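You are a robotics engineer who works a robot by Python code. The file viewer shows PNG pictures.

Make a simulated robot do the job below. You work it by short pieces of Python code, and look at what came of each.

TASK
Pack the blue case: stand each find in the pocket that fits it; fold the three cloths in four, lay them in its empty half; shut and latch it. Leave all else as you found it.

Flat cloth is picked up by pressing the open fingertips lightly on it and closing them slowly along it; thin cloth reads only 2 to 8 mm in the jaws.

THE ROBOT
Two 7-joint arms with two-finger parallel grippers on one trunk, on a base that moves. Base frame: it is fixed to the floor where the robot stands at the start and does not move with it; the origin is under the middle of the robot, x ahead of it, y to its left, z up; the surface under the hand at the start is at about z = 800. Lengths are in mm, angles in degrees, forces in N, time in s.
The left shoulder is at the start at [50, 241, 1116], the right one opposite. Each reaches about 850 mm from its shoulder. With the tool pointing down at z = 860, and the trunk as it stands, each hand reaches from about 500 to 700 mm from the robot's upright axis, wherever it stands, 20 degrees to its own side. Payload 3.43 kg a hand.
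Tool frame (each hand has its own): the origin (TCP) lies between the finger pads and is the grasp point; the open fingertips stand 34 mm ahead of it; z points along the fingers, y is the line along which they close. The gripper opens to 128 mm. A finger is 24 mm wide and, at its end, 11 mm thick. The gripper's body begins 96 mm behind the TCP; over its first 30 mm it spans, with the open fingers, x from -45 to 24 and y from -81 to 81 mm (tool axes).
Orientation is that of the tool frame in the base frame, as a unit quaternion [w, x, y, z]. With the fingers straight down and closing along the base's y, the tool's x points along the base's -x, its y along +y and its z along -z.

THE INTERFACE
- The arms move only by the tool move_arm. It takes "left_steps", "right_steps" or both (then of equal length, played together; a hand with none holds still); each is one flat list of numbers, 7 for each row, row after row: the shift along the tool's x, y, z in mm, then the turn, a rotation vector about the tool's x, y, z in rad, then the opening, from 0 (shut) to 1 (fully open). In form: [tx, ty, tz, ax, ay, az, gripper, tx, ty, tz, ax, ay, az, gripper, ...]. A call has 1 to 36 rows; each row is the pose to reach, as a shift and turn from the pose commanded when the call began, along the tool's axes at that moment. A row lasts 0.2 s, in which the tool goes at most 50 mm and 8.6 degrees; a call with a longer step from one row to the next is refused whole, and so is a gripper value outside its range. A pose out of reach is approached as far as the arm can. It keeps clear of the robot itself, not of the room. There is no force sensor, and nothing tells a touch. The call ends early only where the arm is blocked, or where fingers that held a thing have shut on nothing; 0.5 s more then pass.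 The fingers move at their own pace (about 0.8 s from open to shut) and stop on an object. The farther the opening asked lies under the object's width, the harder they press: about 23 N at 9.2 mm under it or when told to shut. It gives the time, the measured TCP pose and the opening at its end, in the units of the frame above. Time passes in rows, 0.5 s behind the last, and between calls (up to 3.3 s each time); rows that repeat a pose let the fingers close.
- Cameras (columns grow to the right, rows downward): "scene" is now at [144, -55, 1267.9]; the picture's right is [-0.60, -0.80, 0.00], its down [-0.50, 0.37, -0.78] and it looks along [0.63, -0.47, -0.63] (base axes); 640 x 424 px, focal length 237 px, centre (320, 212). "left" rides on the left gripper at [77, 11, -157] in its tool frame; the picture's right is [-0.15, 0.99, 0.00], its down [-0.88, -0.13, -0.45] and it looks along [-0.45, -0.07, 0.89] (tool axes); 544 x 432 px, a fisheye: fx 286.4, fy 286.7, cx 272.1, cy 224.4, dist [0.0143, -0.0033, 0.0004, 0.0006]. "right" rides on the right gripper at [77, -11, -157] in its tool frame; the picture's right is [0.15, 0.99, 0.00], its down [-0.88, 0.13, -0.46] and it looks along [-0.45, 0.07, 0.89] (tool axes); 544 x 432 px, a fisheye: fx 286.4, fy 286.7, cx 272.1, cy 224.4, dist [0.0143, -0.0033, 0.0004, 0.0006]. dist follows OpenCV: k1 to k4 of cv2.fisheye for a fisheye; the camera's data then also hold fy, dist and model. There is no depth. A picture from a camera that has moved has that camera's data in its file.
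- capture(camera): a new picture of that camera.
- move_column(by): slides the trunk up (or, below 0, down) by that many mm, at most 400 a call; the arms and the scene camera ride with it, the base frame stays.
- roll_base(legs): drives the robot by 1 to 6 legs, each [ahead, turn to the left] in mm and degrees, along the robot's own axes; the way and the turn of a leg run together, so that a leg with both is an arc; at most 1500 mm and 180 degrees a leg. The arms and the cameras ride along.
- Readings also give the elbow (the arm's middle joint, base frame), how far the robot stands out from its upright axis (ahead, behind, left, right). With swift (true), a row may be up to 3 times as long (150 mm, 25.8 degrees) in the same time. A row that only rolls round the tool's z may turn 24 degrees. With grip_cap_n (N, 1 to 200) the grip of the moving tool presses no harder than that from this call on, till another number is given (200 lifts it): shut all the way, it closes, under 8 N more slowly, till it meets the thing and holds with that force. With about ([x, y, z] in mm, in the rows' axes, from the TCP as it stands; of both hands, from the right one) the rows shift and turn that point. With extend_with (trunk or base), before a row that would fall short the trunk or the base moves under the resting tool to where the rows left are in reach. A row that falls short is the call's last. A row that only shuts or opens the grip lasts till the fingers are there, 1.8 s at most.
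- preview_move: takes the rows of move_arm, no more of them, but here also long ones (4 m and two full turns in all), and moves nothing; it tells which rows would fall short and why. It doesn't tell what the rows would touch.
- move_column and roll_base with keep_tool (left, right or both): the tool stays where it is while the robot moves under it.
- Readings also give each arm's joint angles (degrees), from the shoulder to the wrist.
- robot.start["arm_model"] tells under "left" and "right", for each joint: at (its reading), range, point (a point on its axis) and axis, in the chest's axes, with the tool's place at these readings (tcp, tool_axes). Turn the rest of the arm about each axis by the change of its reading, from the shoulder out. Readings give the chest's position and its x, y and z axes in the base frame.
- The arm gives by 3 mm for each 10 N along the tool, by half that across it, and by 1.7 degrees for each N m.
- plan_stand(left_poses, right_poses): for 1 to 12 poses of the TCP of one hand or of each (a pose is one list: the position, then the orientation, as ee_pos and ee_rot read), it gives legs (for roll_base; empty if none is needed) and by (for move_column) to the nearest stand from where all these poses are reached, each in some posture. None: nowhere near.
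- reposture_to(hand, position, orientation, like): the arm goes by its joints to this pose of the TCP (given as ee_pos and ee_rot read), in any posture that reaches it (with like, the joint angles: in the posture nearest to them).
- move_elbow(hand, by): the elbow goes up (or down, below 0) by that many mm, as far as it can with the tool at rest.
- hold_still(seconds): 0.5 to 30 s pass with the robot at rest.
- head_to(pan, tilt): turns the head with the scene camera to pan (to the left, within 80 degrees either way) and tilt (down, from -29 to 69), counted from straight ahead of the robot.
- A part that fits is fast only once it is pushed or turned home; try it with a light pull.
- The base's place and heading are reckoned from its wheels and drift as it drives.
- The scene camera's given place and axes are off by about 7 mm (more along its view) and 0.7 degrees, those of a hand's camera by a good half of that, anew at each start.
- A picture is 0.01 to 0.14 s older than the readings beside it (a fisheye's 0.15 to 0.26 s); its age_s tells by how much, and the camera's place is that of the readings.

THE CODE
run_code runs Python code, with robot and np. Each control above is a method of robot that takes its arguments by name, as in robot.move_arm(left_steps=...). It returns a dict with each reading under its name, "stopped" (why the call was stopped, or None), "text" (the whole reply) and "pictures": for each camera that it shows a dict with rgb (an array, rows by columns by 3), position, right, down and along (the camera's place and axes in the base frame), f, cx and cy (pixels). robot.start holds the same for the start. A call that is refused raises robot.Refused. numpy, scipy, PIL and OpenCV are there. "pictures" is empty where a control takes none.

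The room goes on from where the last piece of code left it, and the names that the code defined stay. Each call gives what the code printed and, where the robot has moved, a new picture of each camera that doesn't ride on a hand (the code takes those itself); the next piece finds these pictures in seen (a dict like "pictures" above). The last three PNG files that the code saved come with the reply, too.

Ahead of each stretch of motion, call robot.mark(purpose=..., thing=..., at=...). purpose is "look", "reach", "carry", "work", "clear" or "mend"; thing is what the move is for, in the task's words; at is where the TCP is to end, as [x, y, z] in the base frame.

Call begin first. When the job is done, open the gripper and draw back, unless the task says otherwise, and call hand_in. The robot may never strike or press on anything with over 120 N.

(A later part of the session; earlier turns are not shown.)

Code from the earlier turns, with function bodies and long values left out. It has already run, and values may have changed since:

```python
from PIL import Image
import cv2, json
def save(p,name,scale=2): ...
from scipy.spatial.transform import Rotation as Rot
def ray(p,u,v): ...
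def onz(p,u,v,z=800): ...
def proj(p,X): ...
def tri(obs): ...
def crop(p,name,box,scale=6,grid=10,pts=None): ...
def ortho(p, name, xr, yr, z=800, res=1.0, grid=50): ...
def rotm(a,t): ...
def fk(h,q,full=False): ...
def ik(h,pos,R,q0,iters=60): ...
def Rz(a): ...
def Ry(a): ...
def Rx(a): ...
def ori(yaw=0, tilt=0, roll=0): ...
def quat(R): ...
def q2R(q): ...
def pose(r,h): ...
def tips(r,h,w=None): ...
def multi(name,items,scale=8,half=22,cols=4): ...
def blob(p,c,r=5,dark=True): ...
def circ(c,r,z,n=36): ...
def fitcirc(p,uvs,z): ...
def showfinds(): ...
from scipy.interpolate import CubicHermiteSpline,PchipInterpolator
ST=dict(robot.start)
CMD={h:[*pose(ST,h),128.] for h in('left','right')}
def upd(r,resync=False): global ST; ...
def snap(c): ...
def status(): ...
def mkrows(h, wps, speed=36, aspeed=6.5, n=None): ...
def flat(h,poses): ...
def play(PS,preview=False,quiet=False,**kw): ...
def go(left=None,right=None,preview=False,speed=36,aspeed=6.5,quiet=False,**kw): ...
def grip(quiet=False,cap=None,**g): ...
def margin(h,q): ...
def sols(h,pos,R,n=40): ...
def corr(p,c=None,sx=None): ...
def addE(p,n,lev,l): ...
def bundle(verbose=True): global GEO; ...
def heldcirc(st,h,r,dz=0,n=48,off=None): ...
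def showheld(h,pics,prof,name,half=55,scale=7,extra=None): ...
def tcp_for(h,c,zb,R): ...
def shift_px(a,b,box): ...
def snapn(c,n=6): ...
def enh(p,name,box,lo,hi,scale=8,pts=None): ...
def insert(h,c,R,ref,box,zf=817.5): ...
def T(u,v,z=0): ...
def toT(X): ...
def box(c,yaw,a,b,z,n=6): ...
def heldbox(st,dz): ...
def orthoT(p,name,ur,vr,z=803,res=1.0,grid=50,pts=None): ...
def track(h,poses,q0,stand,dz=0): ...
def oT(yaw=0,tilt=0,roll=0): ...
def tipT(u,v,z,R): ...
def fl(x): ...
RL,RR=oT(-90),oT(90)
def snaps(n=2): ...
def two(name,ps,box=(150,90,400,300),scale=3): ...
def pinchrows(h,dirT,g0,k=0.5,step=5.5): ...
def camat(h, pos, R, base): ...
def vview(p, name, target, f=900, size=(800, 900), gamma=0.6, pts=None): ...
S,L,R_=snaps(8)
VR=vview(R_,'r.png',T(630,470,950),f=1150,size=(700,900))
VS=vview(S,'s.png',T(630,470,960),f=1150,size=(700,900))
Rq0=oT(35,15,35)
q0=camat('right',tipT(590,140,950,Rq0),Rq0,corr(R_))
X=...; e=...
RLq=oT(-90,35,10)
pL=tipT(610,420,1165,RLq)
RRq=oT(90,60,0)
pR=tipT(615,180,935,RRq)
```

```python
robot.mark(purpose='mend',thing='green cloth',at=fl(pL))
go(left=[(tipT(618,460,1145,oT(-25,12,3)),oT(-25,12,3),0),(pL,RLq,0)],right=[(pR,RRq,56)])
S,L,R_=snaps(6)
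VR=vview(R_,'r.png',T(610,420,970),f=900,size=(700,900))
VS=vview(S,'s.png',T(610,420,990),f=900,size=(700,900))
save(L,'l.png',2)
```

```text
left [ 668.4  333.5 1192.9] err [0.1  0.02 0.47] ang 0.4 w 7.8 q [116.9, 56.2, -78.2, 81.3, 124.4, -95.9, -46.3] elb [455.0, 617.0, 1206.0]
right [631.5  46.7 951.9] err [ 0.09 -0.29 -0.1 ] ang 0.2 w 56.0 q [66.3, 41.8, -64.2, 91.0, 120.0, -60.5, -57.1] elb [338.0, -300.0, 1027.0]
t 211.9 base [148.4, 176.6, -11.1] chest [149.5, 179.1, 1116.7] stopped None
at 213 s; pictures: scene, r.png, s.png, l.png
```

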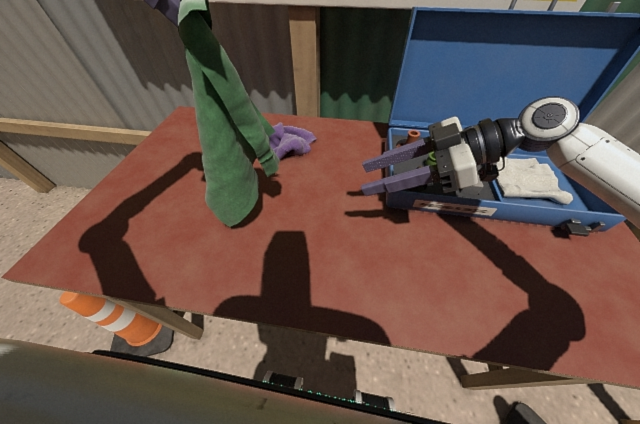

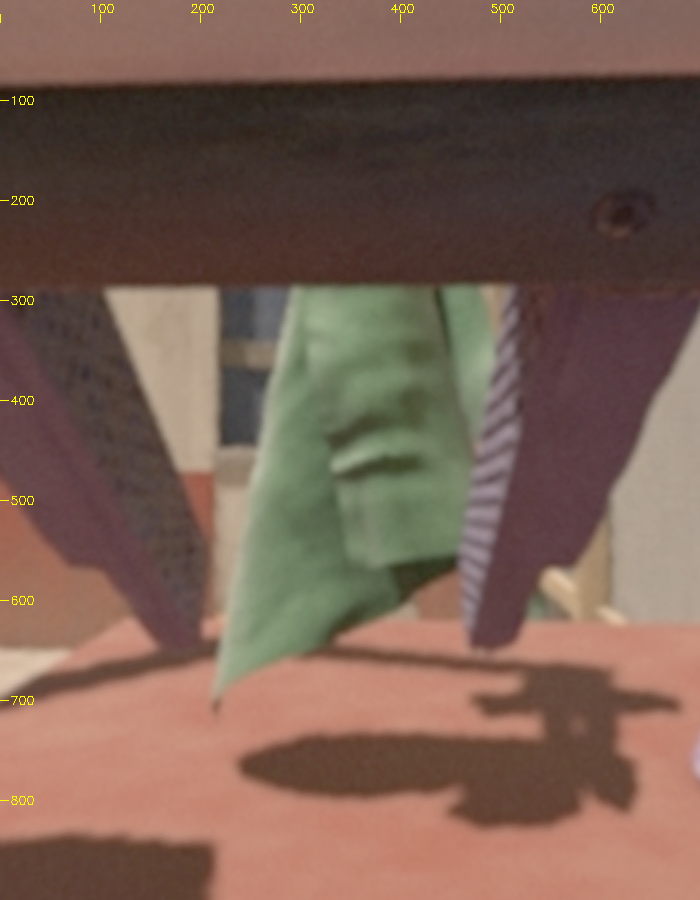

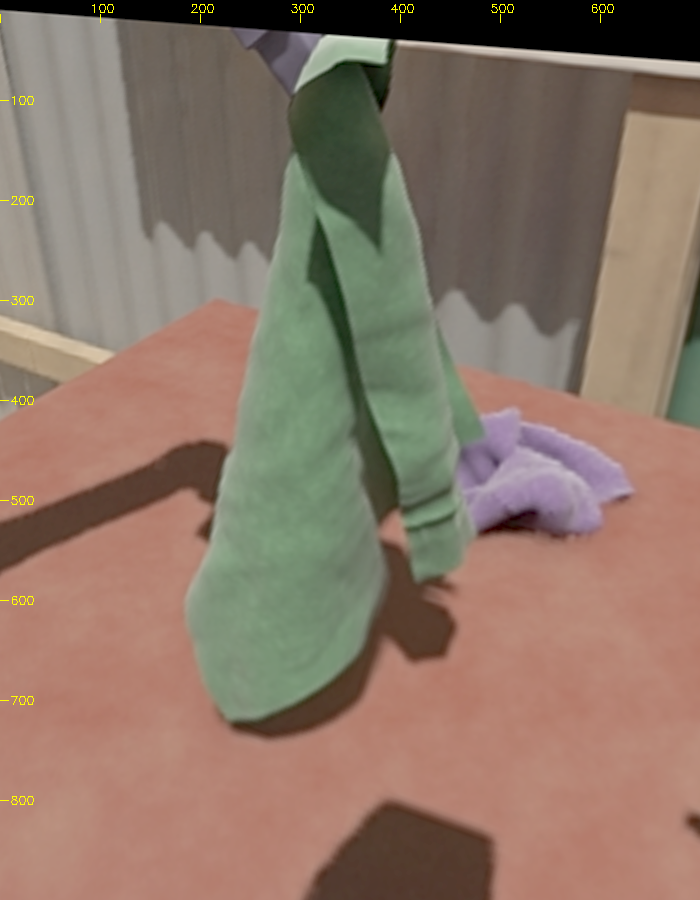

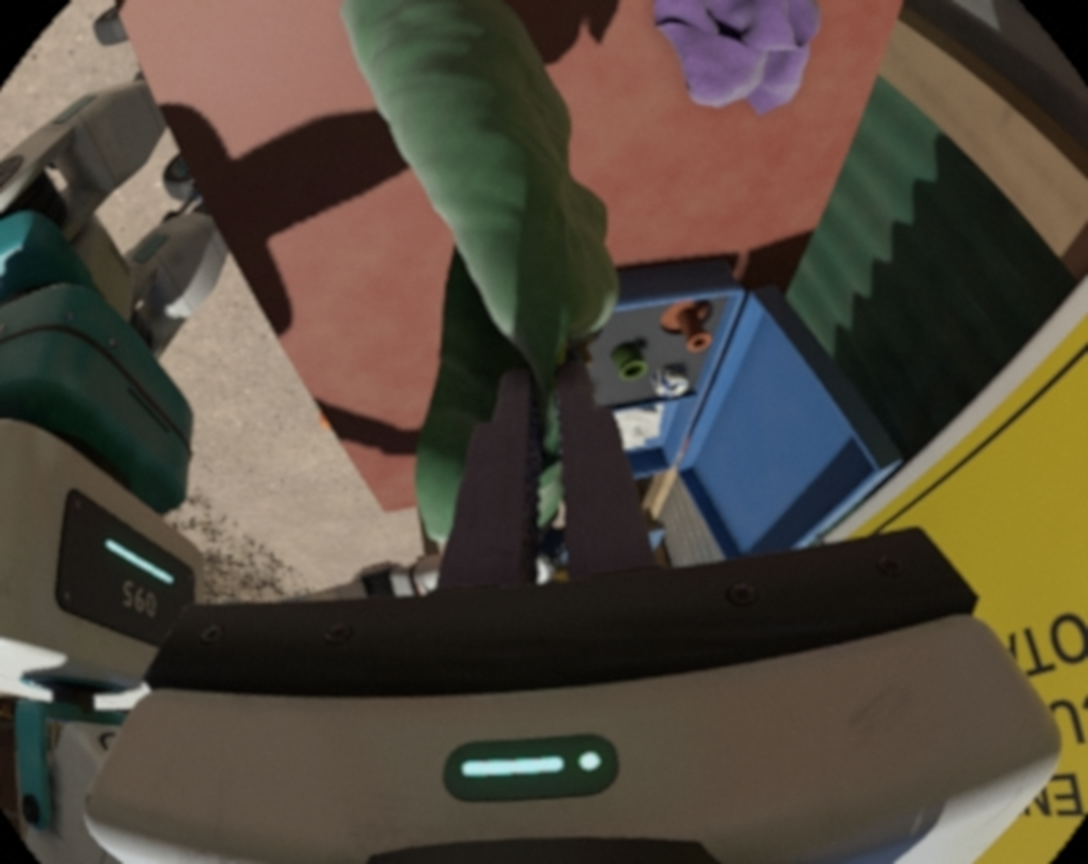

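```python
X,e=tri([(VR,355,567),(VS,418,580)]);print('flap corner',toT(X).round(0),e)
X,e=tri([(VR,215,708),(VS,228,720)]);print('lowest',toT(X).round(0),e)
X,e=tri([(VR,333,468),(VS,403,512)]);print('crimp',toT(X).round(0),e)
VR2=vview(R_,'r.png',T(630,390,930),f=2000,size=(800,800),gamma=0.7)
VS2=vview(S,'s.png',T(630,390,950),f=2000,size=(800,900),gamma=0.7)
orthoT(R_,'l.png',(500,850),(280,630),802,0.5)
```

```text
flap corner [613. 377. 917.] [1.5, 1.5]
lowest [534. 458. 831.] [2.8, 2.8]
crimp [605. 385. 963.] [1.9, 1.9]
at 213 s; pictures: r.png, s.png, l.png
```

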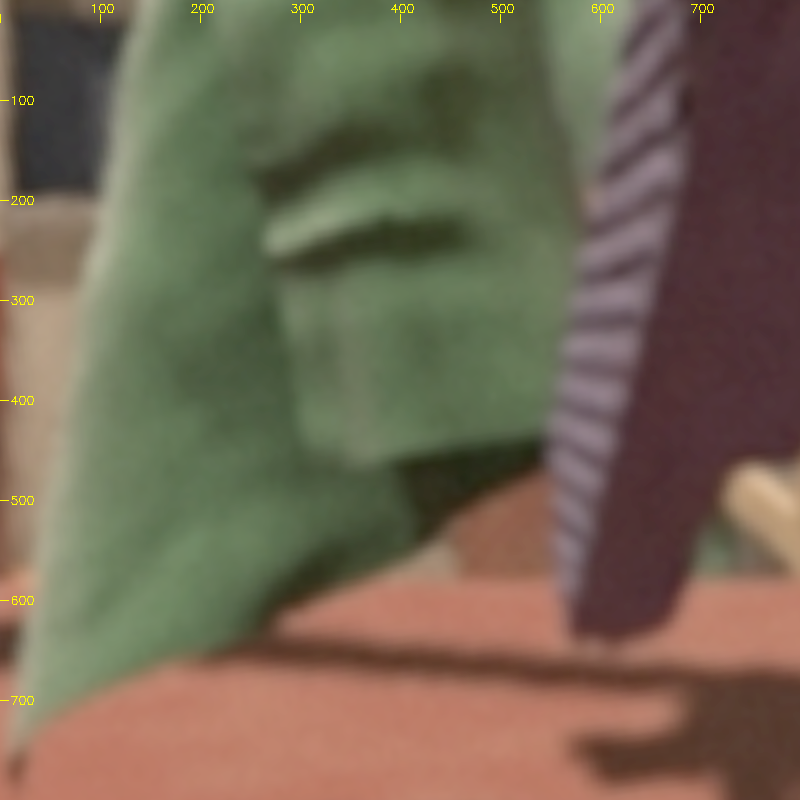

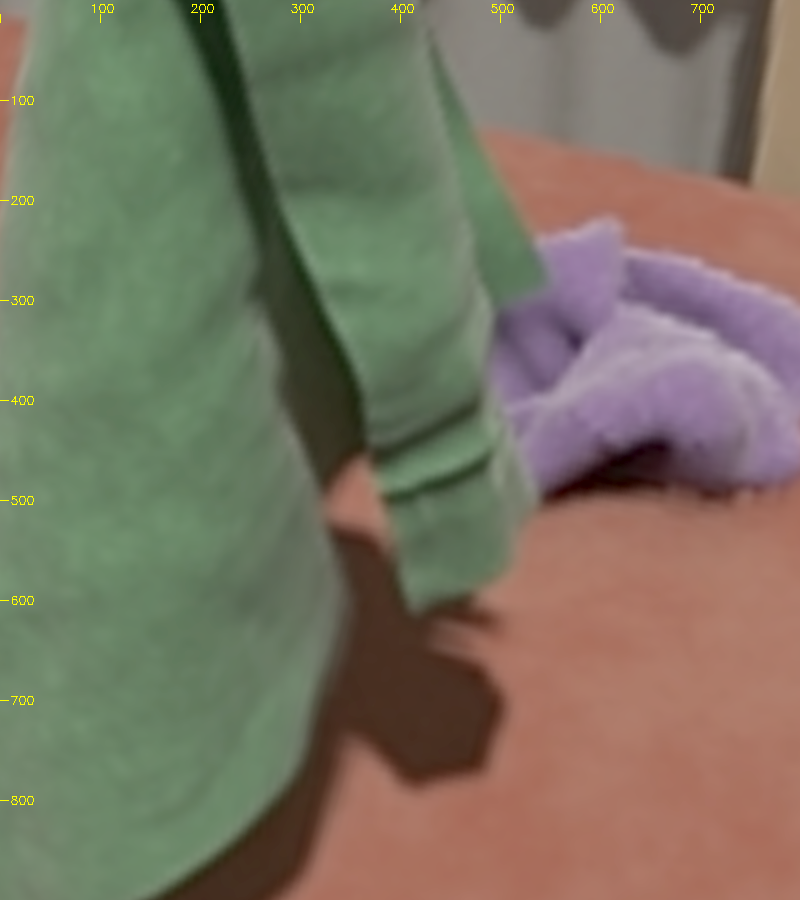

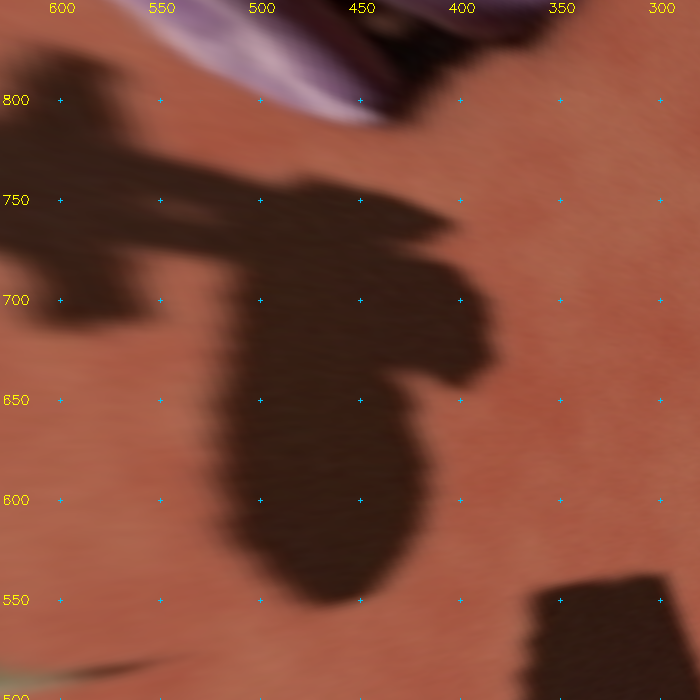

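```python
Rg=oT(10,68,0);tipg=np.array([643,369,932.])
pg=tipT(*tipg,Rg);pp=pg-62*Rg[:,2]
Rm=oT(50,63,0)
W=[(tipT(590,265,945,Rm),Rm,52),(pp,Rg,50)]
r=go(right=W+[(pg,Rg,50)],preview=True)
if 'every row' in r['text']:
    robot.mark(purpose='mend',thing='green cloth',at=fl(pg))
    go(right=W)
    S,L,R_=snaps(5)
    crop(R_,'r.png',(150,60,400,310),4,20,pts=proj(corr(R_),np.array([T(613,377,917),T(605,385,963),T(627,360,920),T(655,365,920)])))
    VS2=vview(S,'s.png',T(610,370,950),f=1500,size=(800,800),gamma=0.7)
```

```text
15 rows; every row is in reach
left [ 668.8  333.4 1192.7] err [ 0.5  -0.08  0.27] ang 0.3 w 7.8 q [116.9, 56.0, -78.2, 81.0, 124.5, -96.1, -46.3] elb [455.0, 616.0, 1205.0]
right [606.6 256.  967.5] err [ 0.52 -1.04 -0.46] ang 0.2 w 50.0 q [58.1, -12.9, -82.9, 105.0, -9.8, -106.0, 73.9] elb [419.0, -28.0, 961.0]
t 215.6 base [148.4, 176.6, -11.1] chest [149.7, 178.9, 1115.8] stopped None
at 216 s; pictures: scene, r.png, s.png
```

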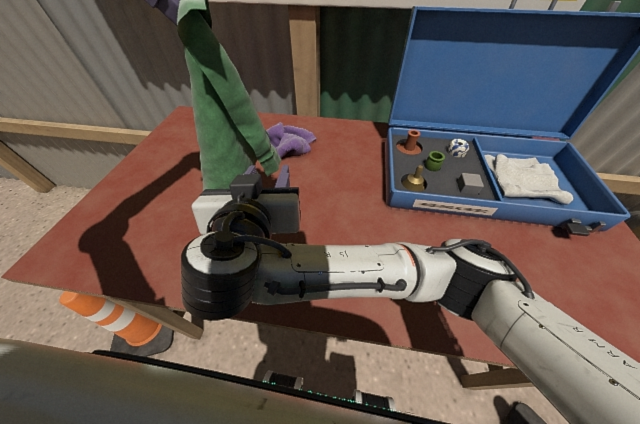

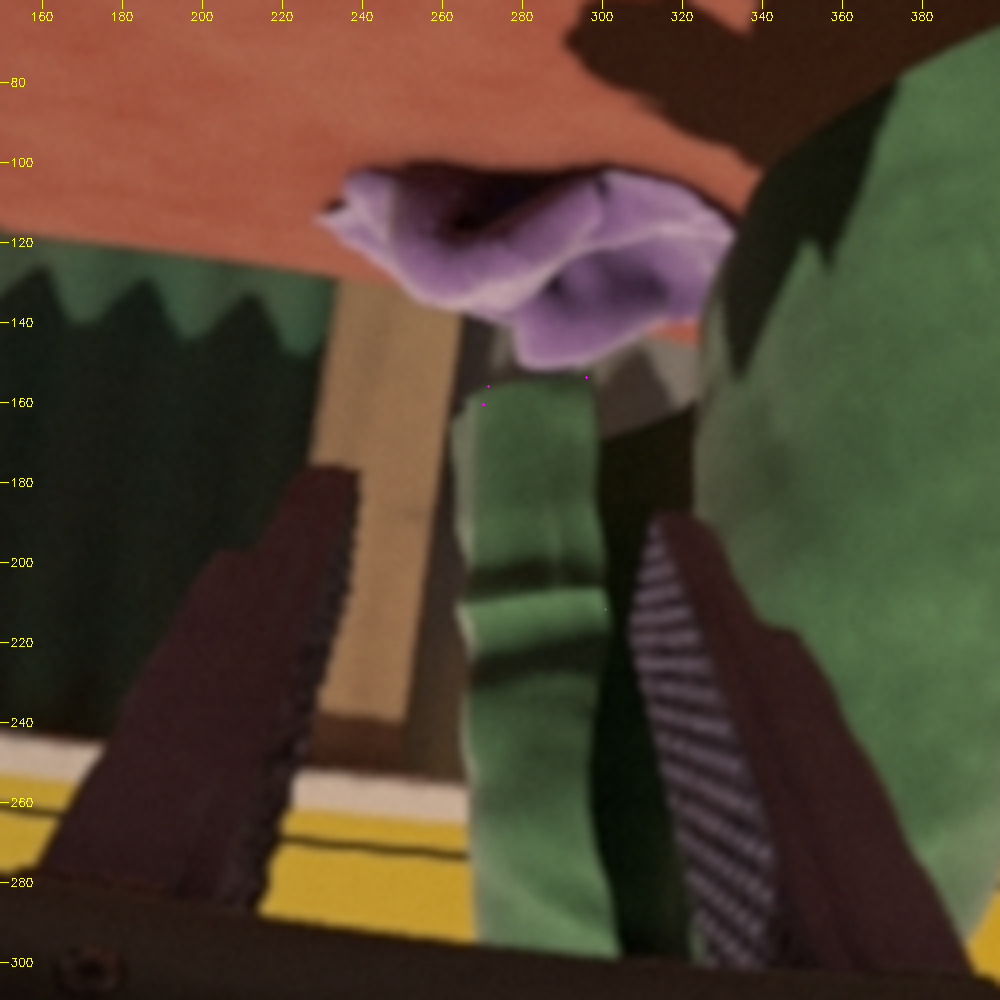

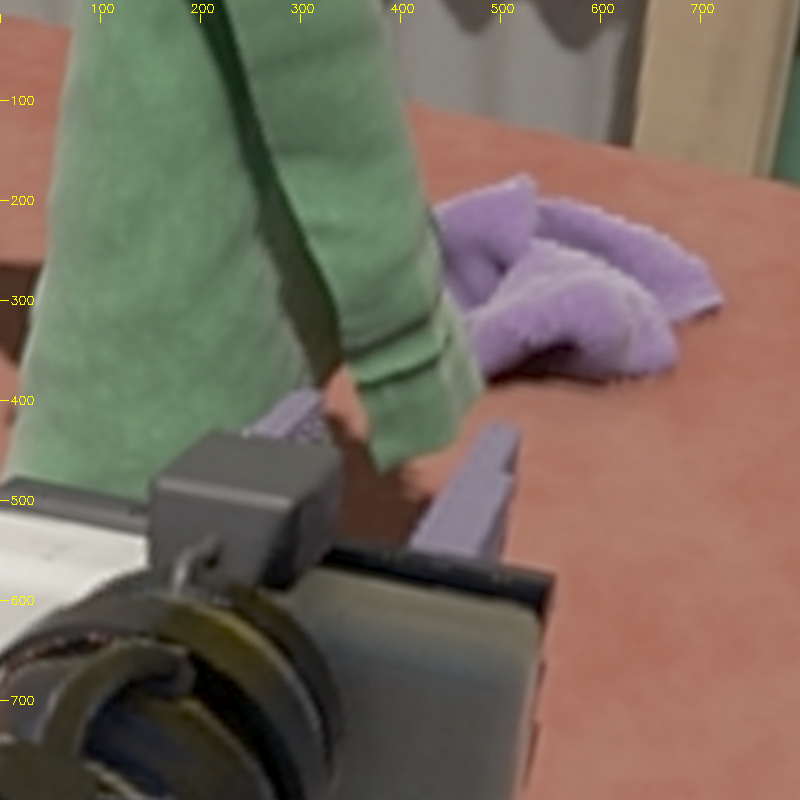

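```python
Rlow1=R_
pg2=pg+T(1,0,0)
go(right=[(pg2,Rg,46,24)],quiet=True)
play({'right':[(pg2,Rg,30),(pg2,Rg,14),(pg2,Rg,0),(pg2,Rg,0),(pg2,Rg,0)]})
S,L,R_=snaps(5)
crop(R_,'r.png',(170,80,380,310),4,20)
VS2=vview(S,'s.png',T(630,370,950),f=1500,size=(800,800),gamma=0.7)
```

```text
left [ 668.8  333.7 1192.6] err [0.5  0.22 0.17] ang 0.3 w 7.8 q [116.9, 56.1, -78.2, 81.0, 124.5, -96.1, -46.3] elb [455.0, 616.0, 1205.0]
right [665.2 256.7 944.3] err [ 0.65 -0.67 -0.44] ang 0.4 w 10.2 q [58.1, -11.5, -81.0, 94.6, -9.2, -93.7, 73.8] elb [420.0, -36.0, 960.0]
t 223.7 base [148.4, 176.6, -11.1] chest [149.7, 179.1, 1115.8] stopped None
at 224 s; pictures: scene, r.png, s.png
```

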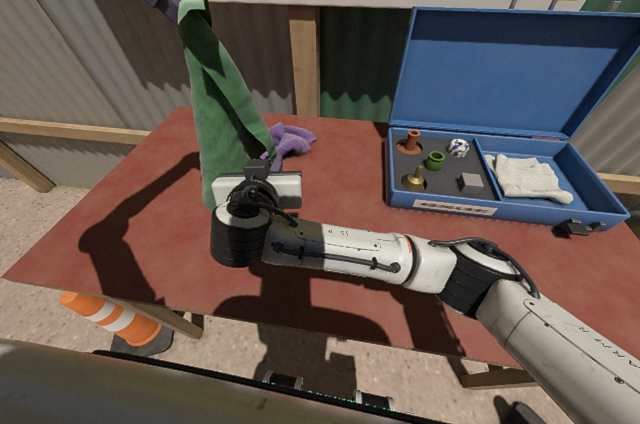

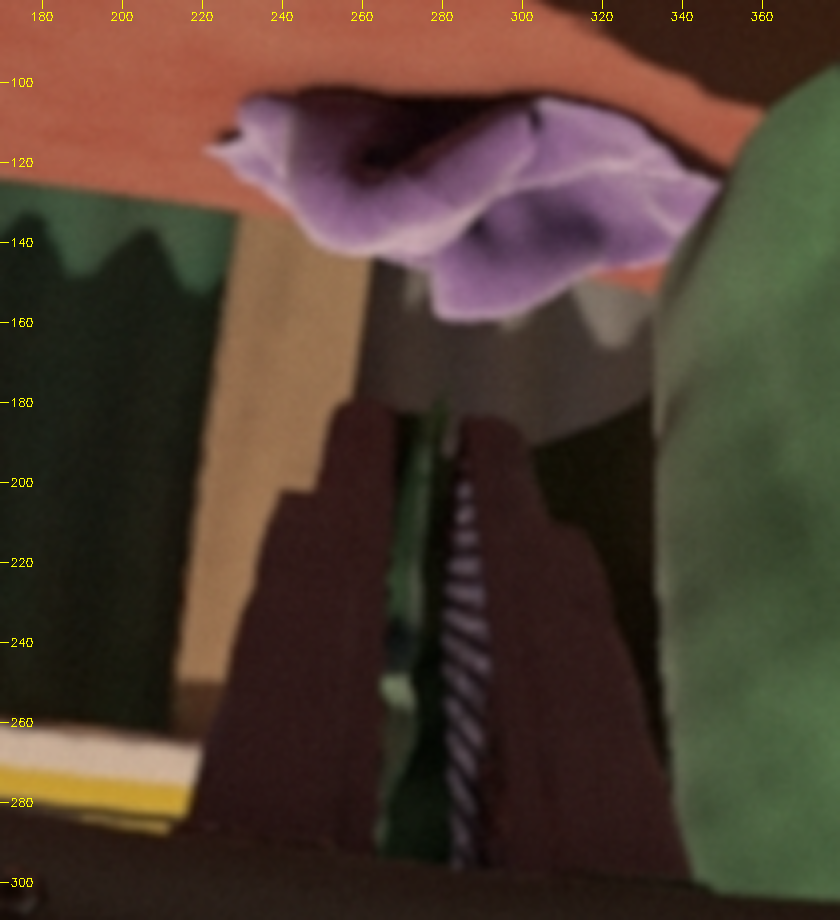

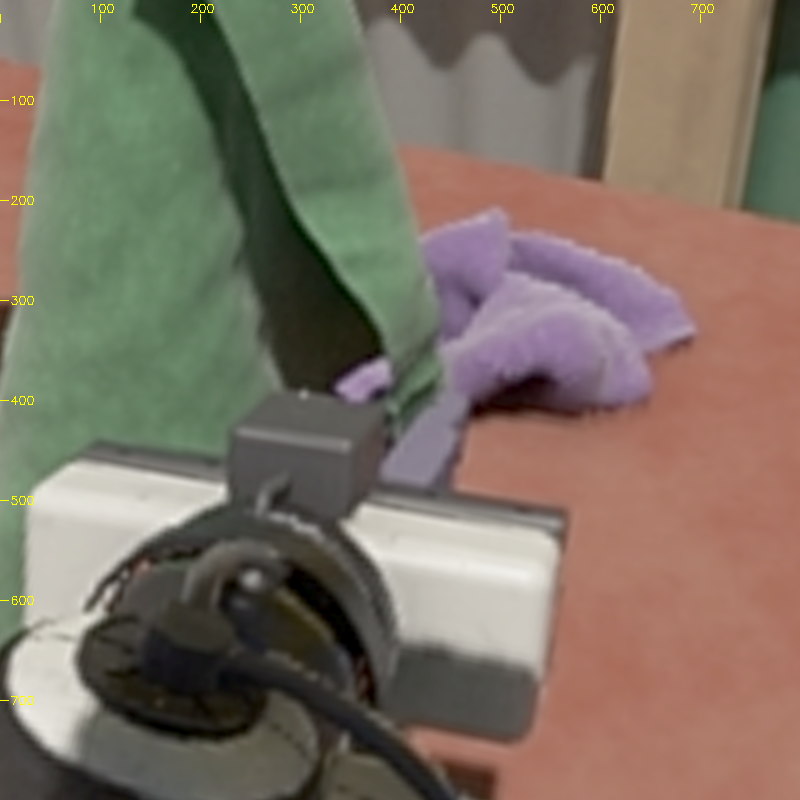

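```python
def both(keys,n=None,preview=False,quiet=False,sub=None):
    # keys: list of (tipL,RL,gL,tipR,RR,gR); common timing
    K={'left':[],'right':[]}
    for h in K:
        p,R,g=CMD[h];K[h].append((toT(p+34*R[:,2]),R,g))
    for k in keys:
        K['left'].append((np.array(k[0],float),k[1],k[2]));K['right'].append((np.array(k[3],float),k[4],k[5]))
    Tt=[0.]
    for i in range(1,len(K['left'])):
        d=max(max(np.linalg.norm(K[h][i][0]-K[h][i-1][0])/(sub or 30),np.degrees(Rot.from_matrix(K[h][i-1][1].T@K[h][i][1]).magnitude())/6.2) for h in K)
        Tt.append(Tt[-1]+max(d,0.8))
    N=n or int(np.ceil(Tt[-1]))
    while True:
        ts=np.linspace(0,Tt[-1],N+1);PS={};ok=True
        for h in K:
            R0_=K[h][0][1];Y=np.array([np.r_[k[0],Rot.from_matrix(R0_.T@k[1]).as_rotvec(),k[2]] for k in K[h]])
            Y=(PchipInterpolator(Tt,Y)(ts));Rs=[R0_@Rot.from_rotvec(y[3:6]).as_matrix() for y in Y]
            P=[tipT(*y[:3],R) for y,R in zip(Y,Rs)]
            ok&=max(np.linalg.norm(P[i+1]-P[i]) for i in range(N))<=49 and max(np.degrees(Rot.from_matrix(Rs[i].T@Rs[i+1]).magnitude()) for i in range(N))<=8.4
            PS[h]=[(P[i],Rs[i],float(np.clip(Y[i,6],0,128))) for i in range(1,N+1)]
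        if ok:break
        N+=1
    if preview: print('gap',[int(np.linalg.norm(a[0]+34*a[1][:,2]-b[0]-34*b[1][:,2])) for a,b in zip(PS['left'],PS['right'])])
    return play(PS,preview,quiet)
keys=[((635,435,1135),oT(-90,38,12),0,(660,300,955),oT(40,58,0),0),
      ((670,455,1100),oT(-90,42,16),0,(680,245,1020),oT(70,42,-10),0),
      ((700,462,1070),oT(-90,45,20),0,(700,240,1105),oT(90,25,-20),0)]
r=both(keys,preview=True)
```

```text
gap [238, 235, 232, 229, 226, 225, 225, 226, 226, 225, 221, 219, 220, 224]
14 rows; every row is in reach
at 224 s; pictures: scene
```

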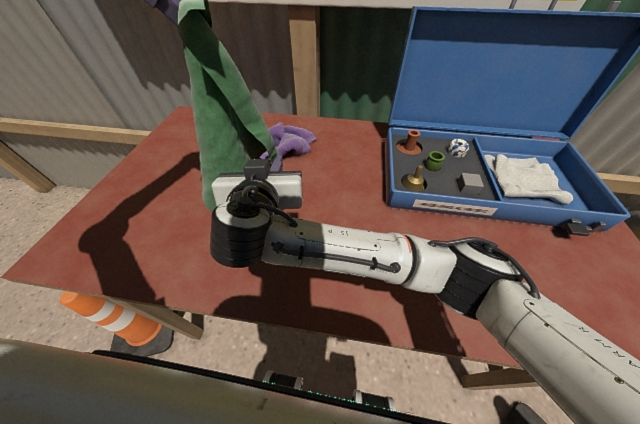

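```python
Rlow2=R_
robot.mark(purpose='mend',thing='green cloth',at=fl(tipT(700,240,1105,oT(90,25,-20))))
both(keys)
S,L,R_=snaps(5)
VS2=vview(S,'s.png',T(700,360,960),f=1000,size=(900,900),gamma=0.7)
two('l.png',[L,R_],(60,0,480,330),2)
```

```text
left [ 759.3  364.  1091.9] err [ 0.39 -0.33 -0.69] ang 0.2 w 8.0 q [100.0, 63.9, -79.8, 79.4, 124.3, -74.1, -62.8] elb [444.0, 642.0, 1147.0]
right [ 716.7  109.7 1133.5] err [ 0.39 -0.08 -0.46] ang 0.3 w 9.6 q [101.5, 9.7, -64.5, 68.8, 85.2, -88.5, -26.5] elb [442.0, -158.0, 1187.0]
t 227.1 base [148.4, 176.6, -11.1] chest [149.7, 178.8, 1116.8] stopped None
at 228 s; pictures: scene, s.png, l.png
```

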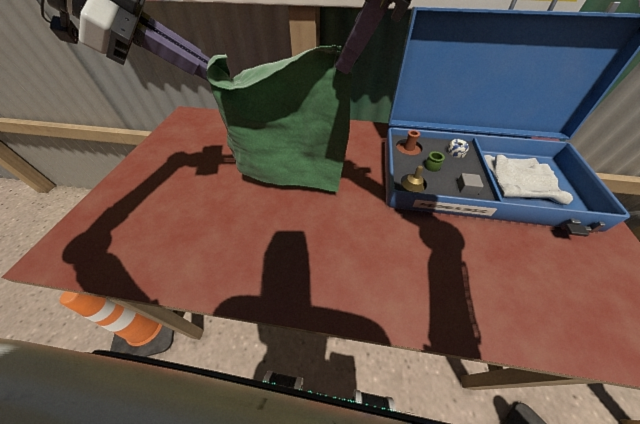

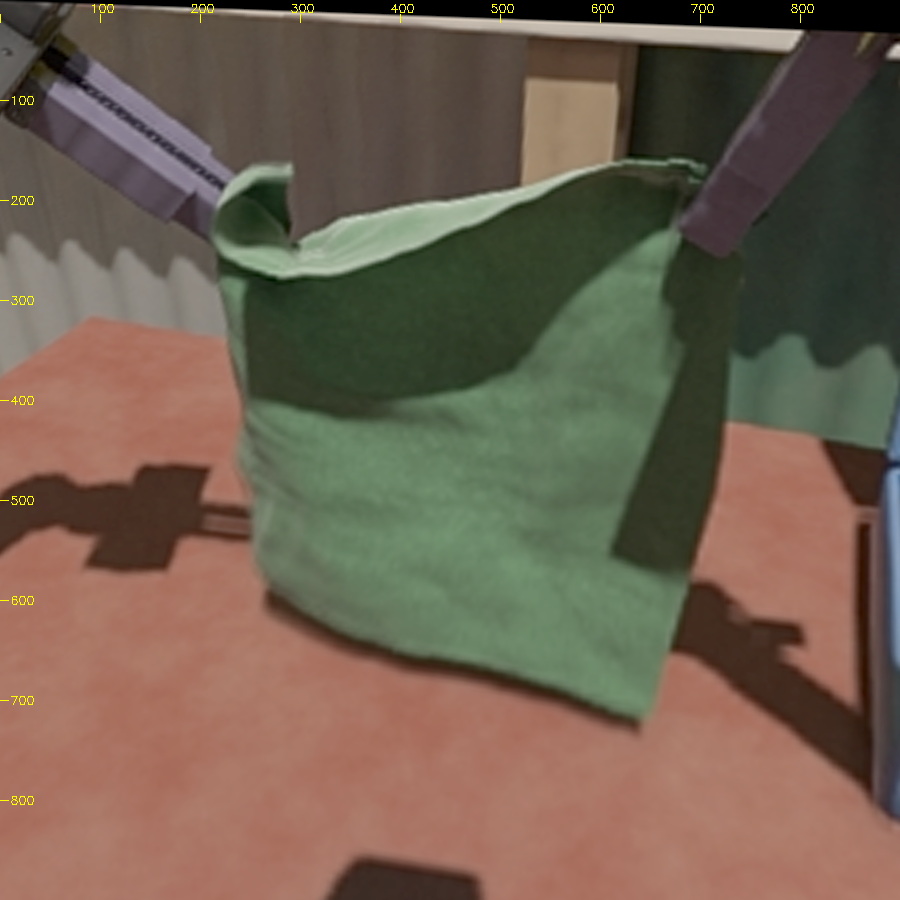

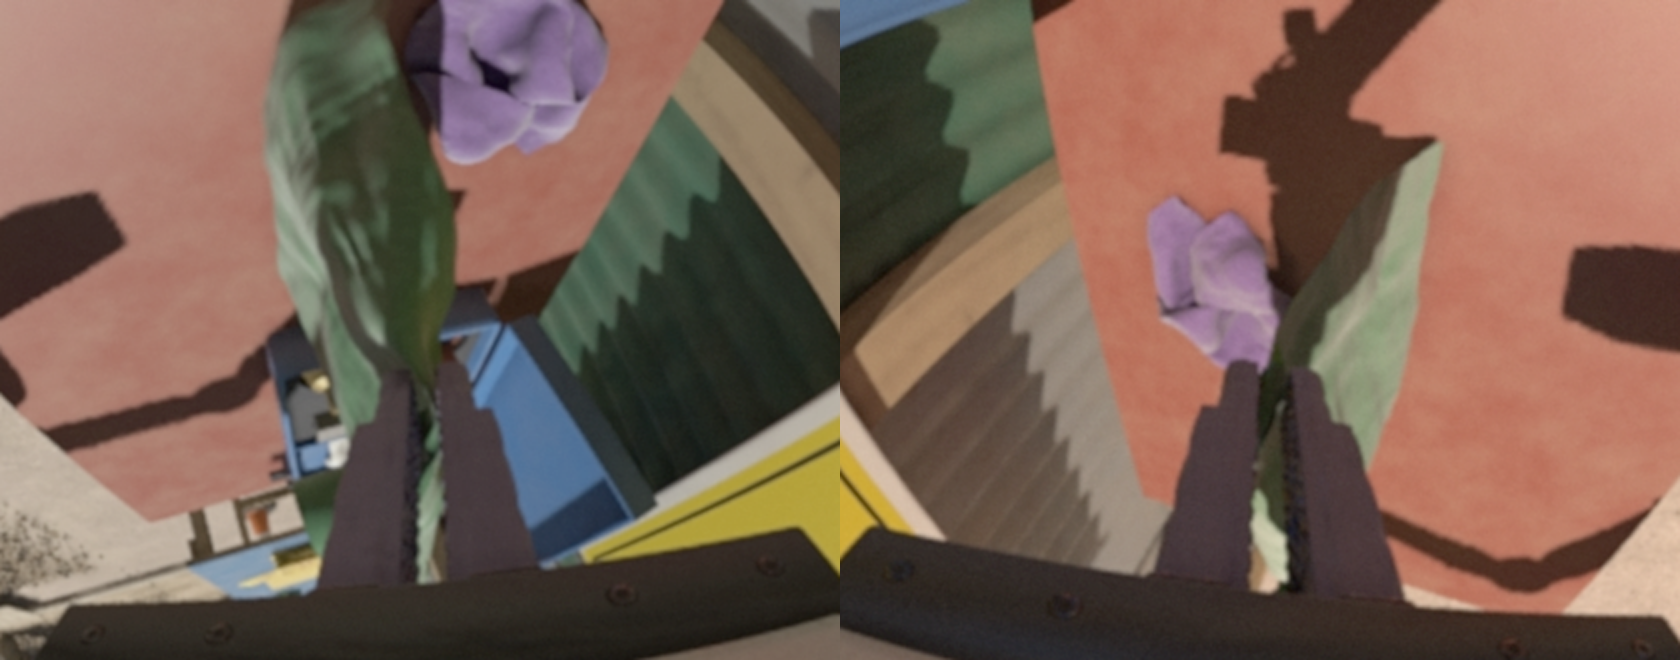

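```python
Rc=corr(R_);Lc=corr(L)
X,e=tri([(VS2,645,722),(Rc,60+(1440-840)/2,143/2)]);print('hem right',toT(X).round(0),e)
for px in [(265,590),(330,625),(420,655),(520,675)]:
    print(px,toT(onz(VS2,*px,815)).round(0))
save(L,'l.png',2)
VL=vview(L,'r.png',T(730,470,900),f=700,size=(800,900),gamma=0.7)
for px in [(290,163),(217,235),(290,275),(700,165),(745,255)]:
    d=ray(VS2,*px);o=VS2['position'];
    print(px,[toT(o+d*(u-toT(o)[0])/toT(d)[0]).round(0).tolist() for u in (640,700)])
```

```text
hem right [681. 236. 811.] [2.5, 2.5]
(265, 590) [709. 494. 815.]
(330, 625) [692. 438. 815.]
(420, 655) [685. 375. 815.]
(520, 675) [689. 311. 815.]
(290, 163) [[640.0, 411.0, 1130.0], [700.0, 443.0, 1110.0]]
(217, 235) [[640.0, 451.0, 1094.0], [700.0, 489.0, 1067.0]]
(290, 275) [[640.0, 416.0, 1079.0], [700.0, 448.0, 1050.0]]
(700, 165) [[640.0, 243.0, 1146.0], [700.0, 248.0, 1128.0]]
(745, 255) [[640.0, 222.0, 1114.0], [700.0, 223.0, 1091.0]]
at 228 s; pictures: l.png, r.png
```

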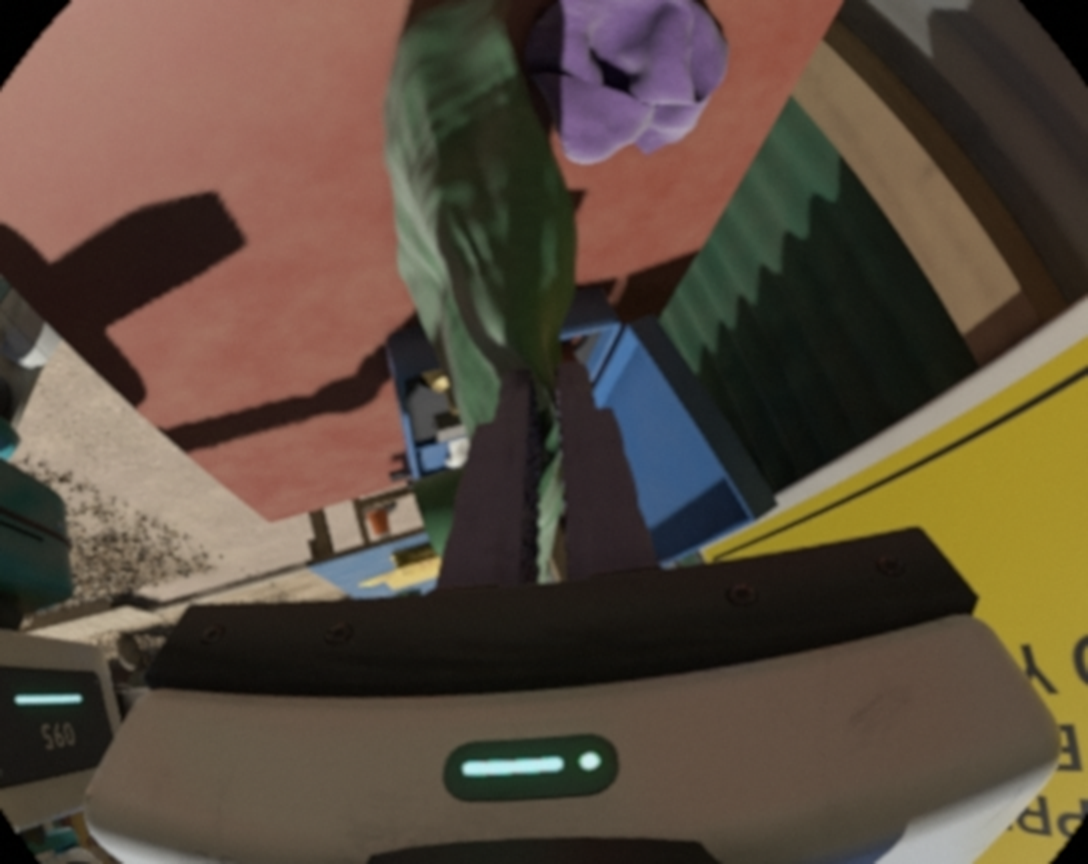

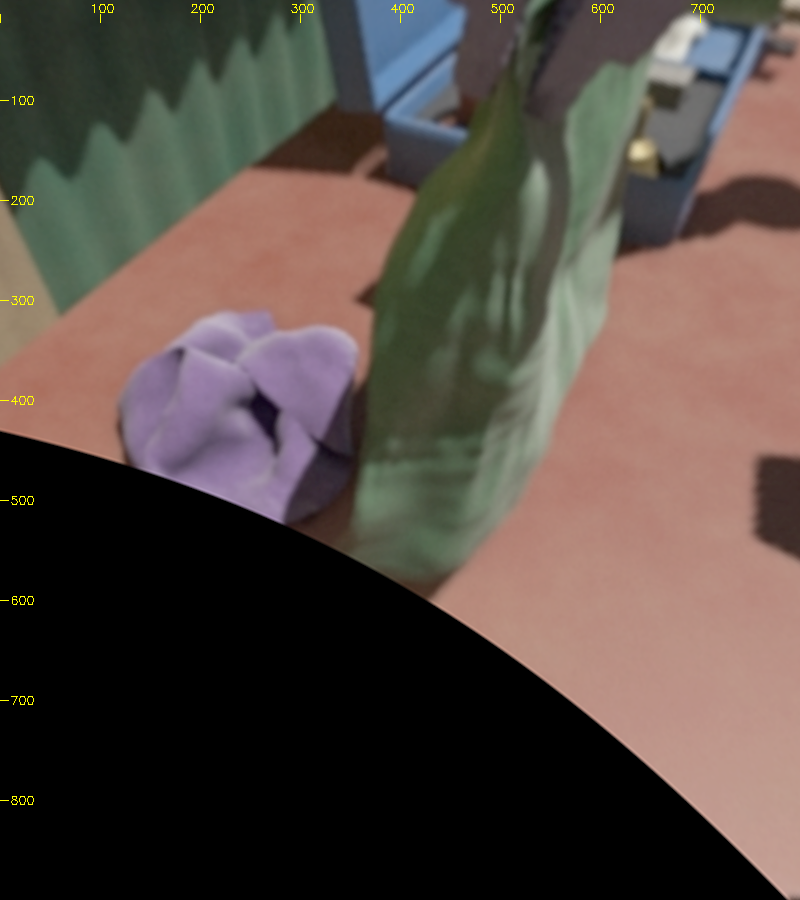

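```python
Lp=[(732,1074,20,45),(716,1050,20,45),(668,1000,18,45),(608,945,16,42),(540,885,12,40),(482,838,8,38),(462,826,8,38)]
Rp=[(732,1109,-20,25),(713,1085,-20,25),(660,1030,-20,22),(590,965,-20,18),(510,895,-20,14),(442,837,-20,10),(421,822,-20,8)]
keys=[((a[0],464,a[1]),oT(-90,a[3],a[2]),0,(b[0],236,b[1]),oT(90,b[3],b[2]),0) for a,b in zip(Lp,Rp)]
r=both(keys,preview=True,sub=26)
```

```text
gap [230, 230, 230, 230, 230, 229, 229, 229, 229, 229, 229, 229, 230, 230, 230, 231, 231, 231]
18 rows; every row is in reach
at 228 s; pictures: scene
```

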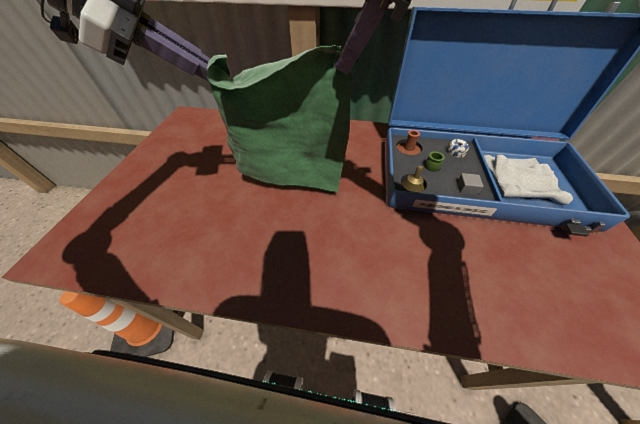

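```python
Rp=[(732,1109,-20,25),(713,1085,-20,25),(660,1030,-20,22),(590,965,-18,18),(510,895,-14,14),(442,837,-9,10),(421,822,-7,8)]
keys=[((a[0],464,a[1]),oT(-90,a[3],a[2]),0,(b[0],236,b[1]),oT(90,b[3],b[2]),0) for a,b in zip(Lp,Rp)]
robot.mark(purpose='mend',thing='green cloth',at=fl(tipT(421,236,822,oT(90,8,-7))))
both(keys,sub=26)
S,L,R_=snaps(5)
orthoT(S,'s.png',(340,800),(150,620),804,0.6)
two('l.png',[L,R_],(60,0,480,330),2)
```

```text
left [531.5 402.7 852.8] err [0.5  0.09 0.27] ang 0.1 w 7.8 q [73.3, 97.3, -91.0, 123.7, 118.0, -52.1, -75.3] elb [285.0, 714.0, 1121.0]
right [449.7 158.5 855. ] err [ 0.38 -0.83 -0.42] ang 0.2 w 9.6 q [79.8, 11.7, -87.8, 121.9, 72.6, -90.1, 18.2] elb [442.0, -167.0, 1062.0]
t 233.1 base [148.4, 176.6, -11.1] chest [149.7, 179.1, 1115.5] stopped None
at 233 s; pictures: scene, s.png, l.png
```

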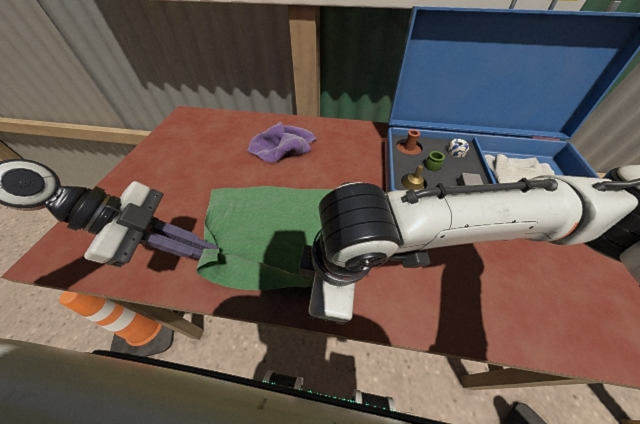

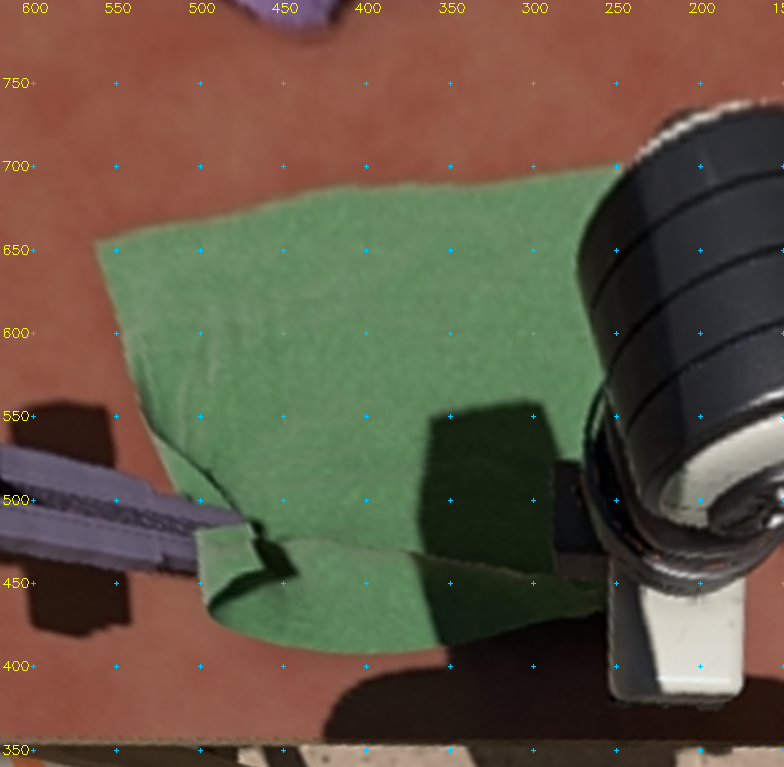

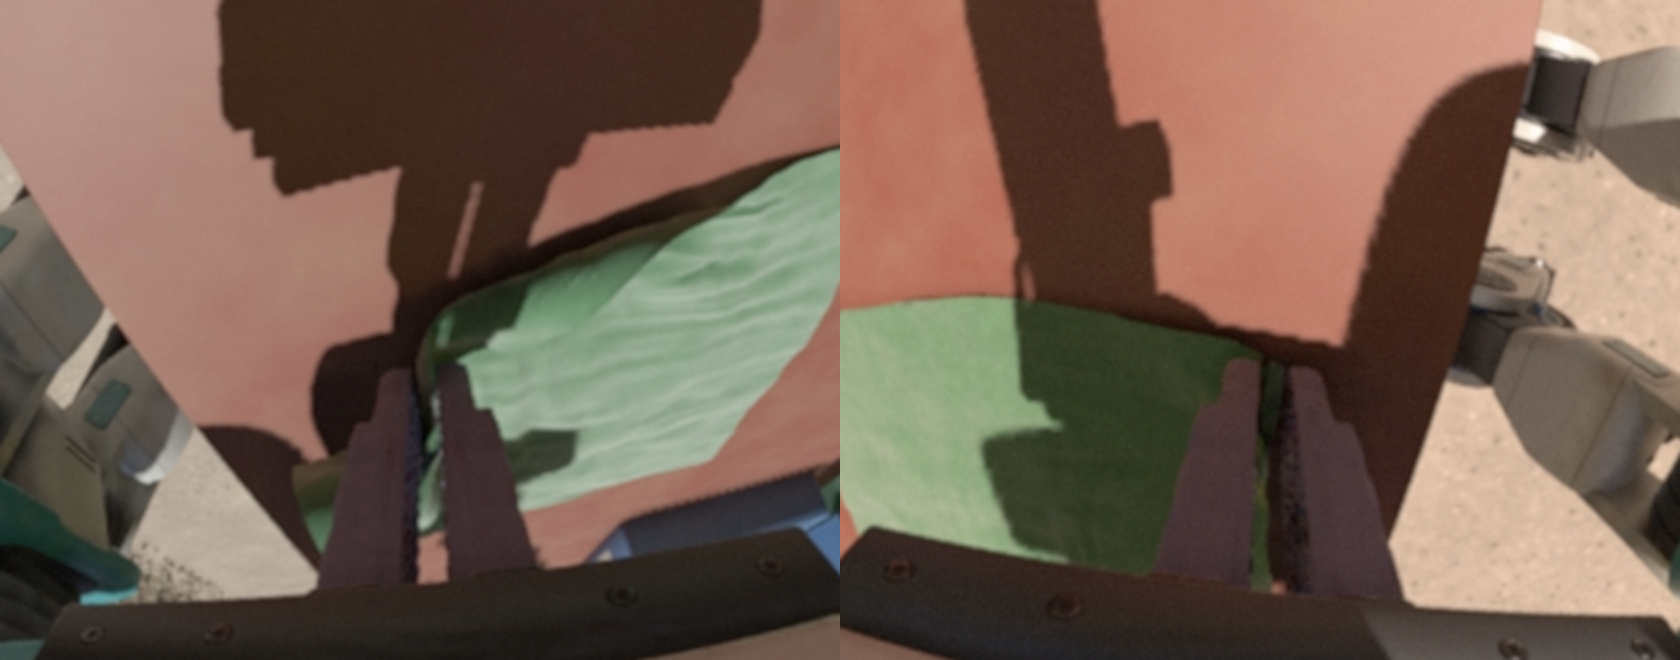

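```python
robot.mark(purpose='mend',thing='green cloth',at=fl(tipT(425,545,895,RL)))
Ra=oT(-90,38,8)
go(left=[(tipT(457,468,827,Ra),Ra,22,4),(tipT(448,482,836,Ra),Ra,46,9),(tipT(435,525,875,oT(-90,22,4)),oT(-90,22,4),46),(tipT(425,545,895,oT(-90,8,0)),oT(-90,8,0),46)])
S,L,R_=snaps(5)
orthoT(S,'s.png',(340,800),(150,620),804,0.6)
two('l.png',[L,R_],(60,0,480,330),2)
```

```text
left [509.7 471.2 928.4] err [-0.2  -0.85 -0.27] ang 0.2 w 46.0 q [83.5, 94.0, -73.6, 130.7, 103.0, -92.2, -50.8] elb [302.0, 712.0, 1122.0]
right [449.6 158.5 855. ] err [ 0.28 -0.83 -0.42] ang 0.2 w 9.6 q [79.7, 11.7, -87.8, 121.9, 72.5, -90.0, 18.2] elb [442.0, -167.0, 1062.0]
t 235.9 base [148.4, 176.6, -11.1] chest [149.6, 179.1, 1116.3] stopped None
at 236 s; pictures: scene, s.png, l.png
```

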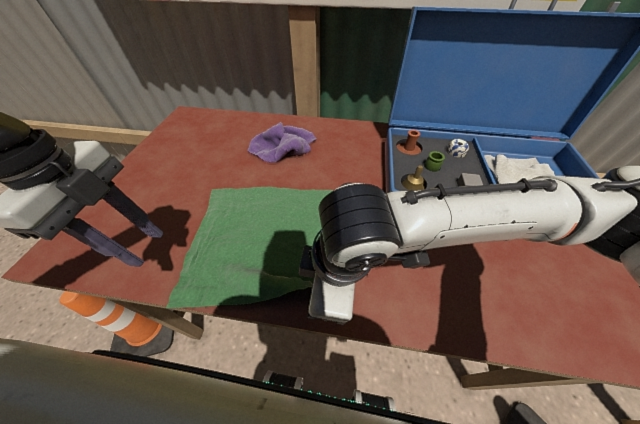

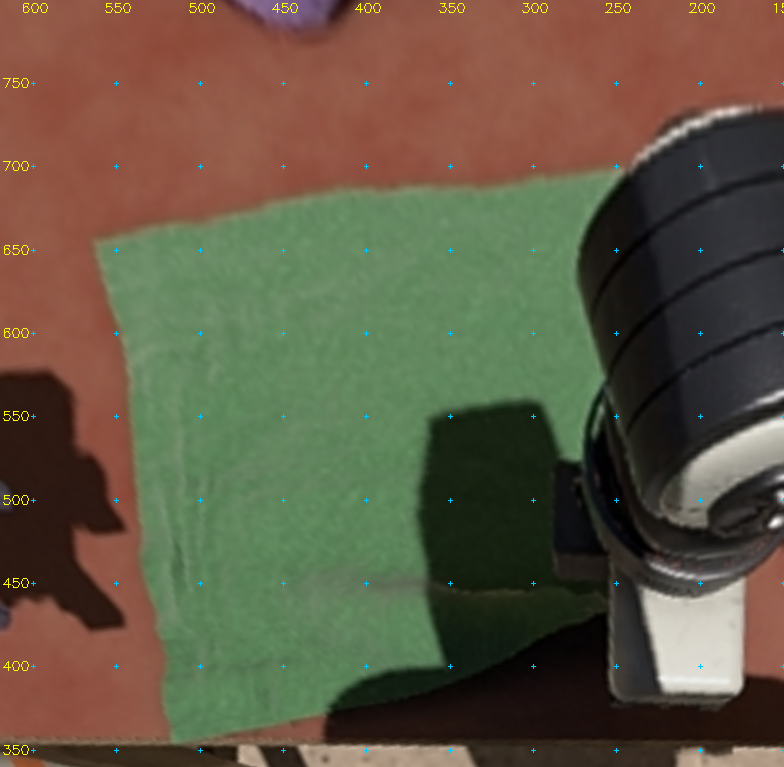

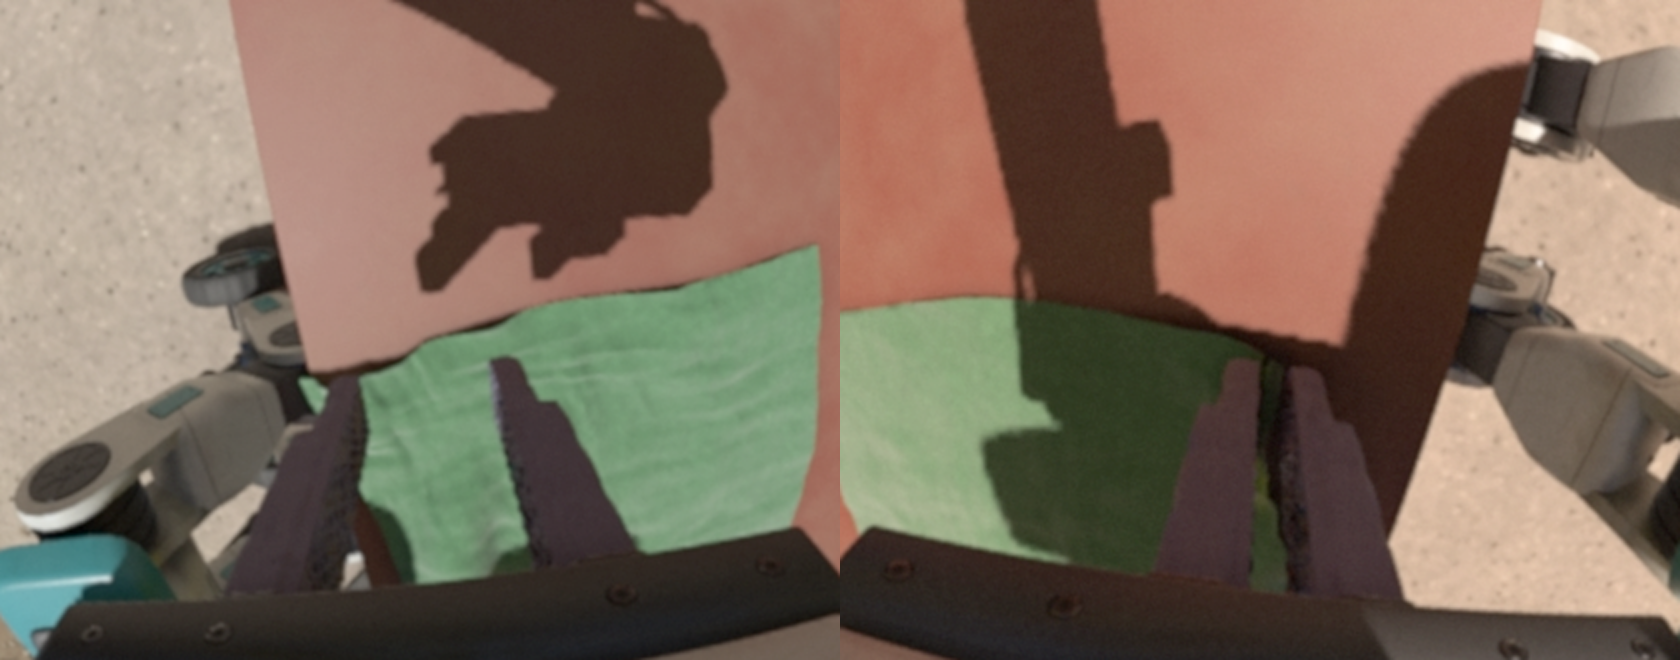

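```python
orthoT(L,'l.png',(320,720),(400,620),803,0.45,grid=20)
orthoT(R_,'r.png',(360,760),(150,380),803,0.45,grid=20)
print(toT(pose(ST,'right')[0]+34*pose(ST,'right')[1][:,2]))
```

```text
[421.33 235.17 821.56]
at 236 s; pictures: l.png, r.png
```

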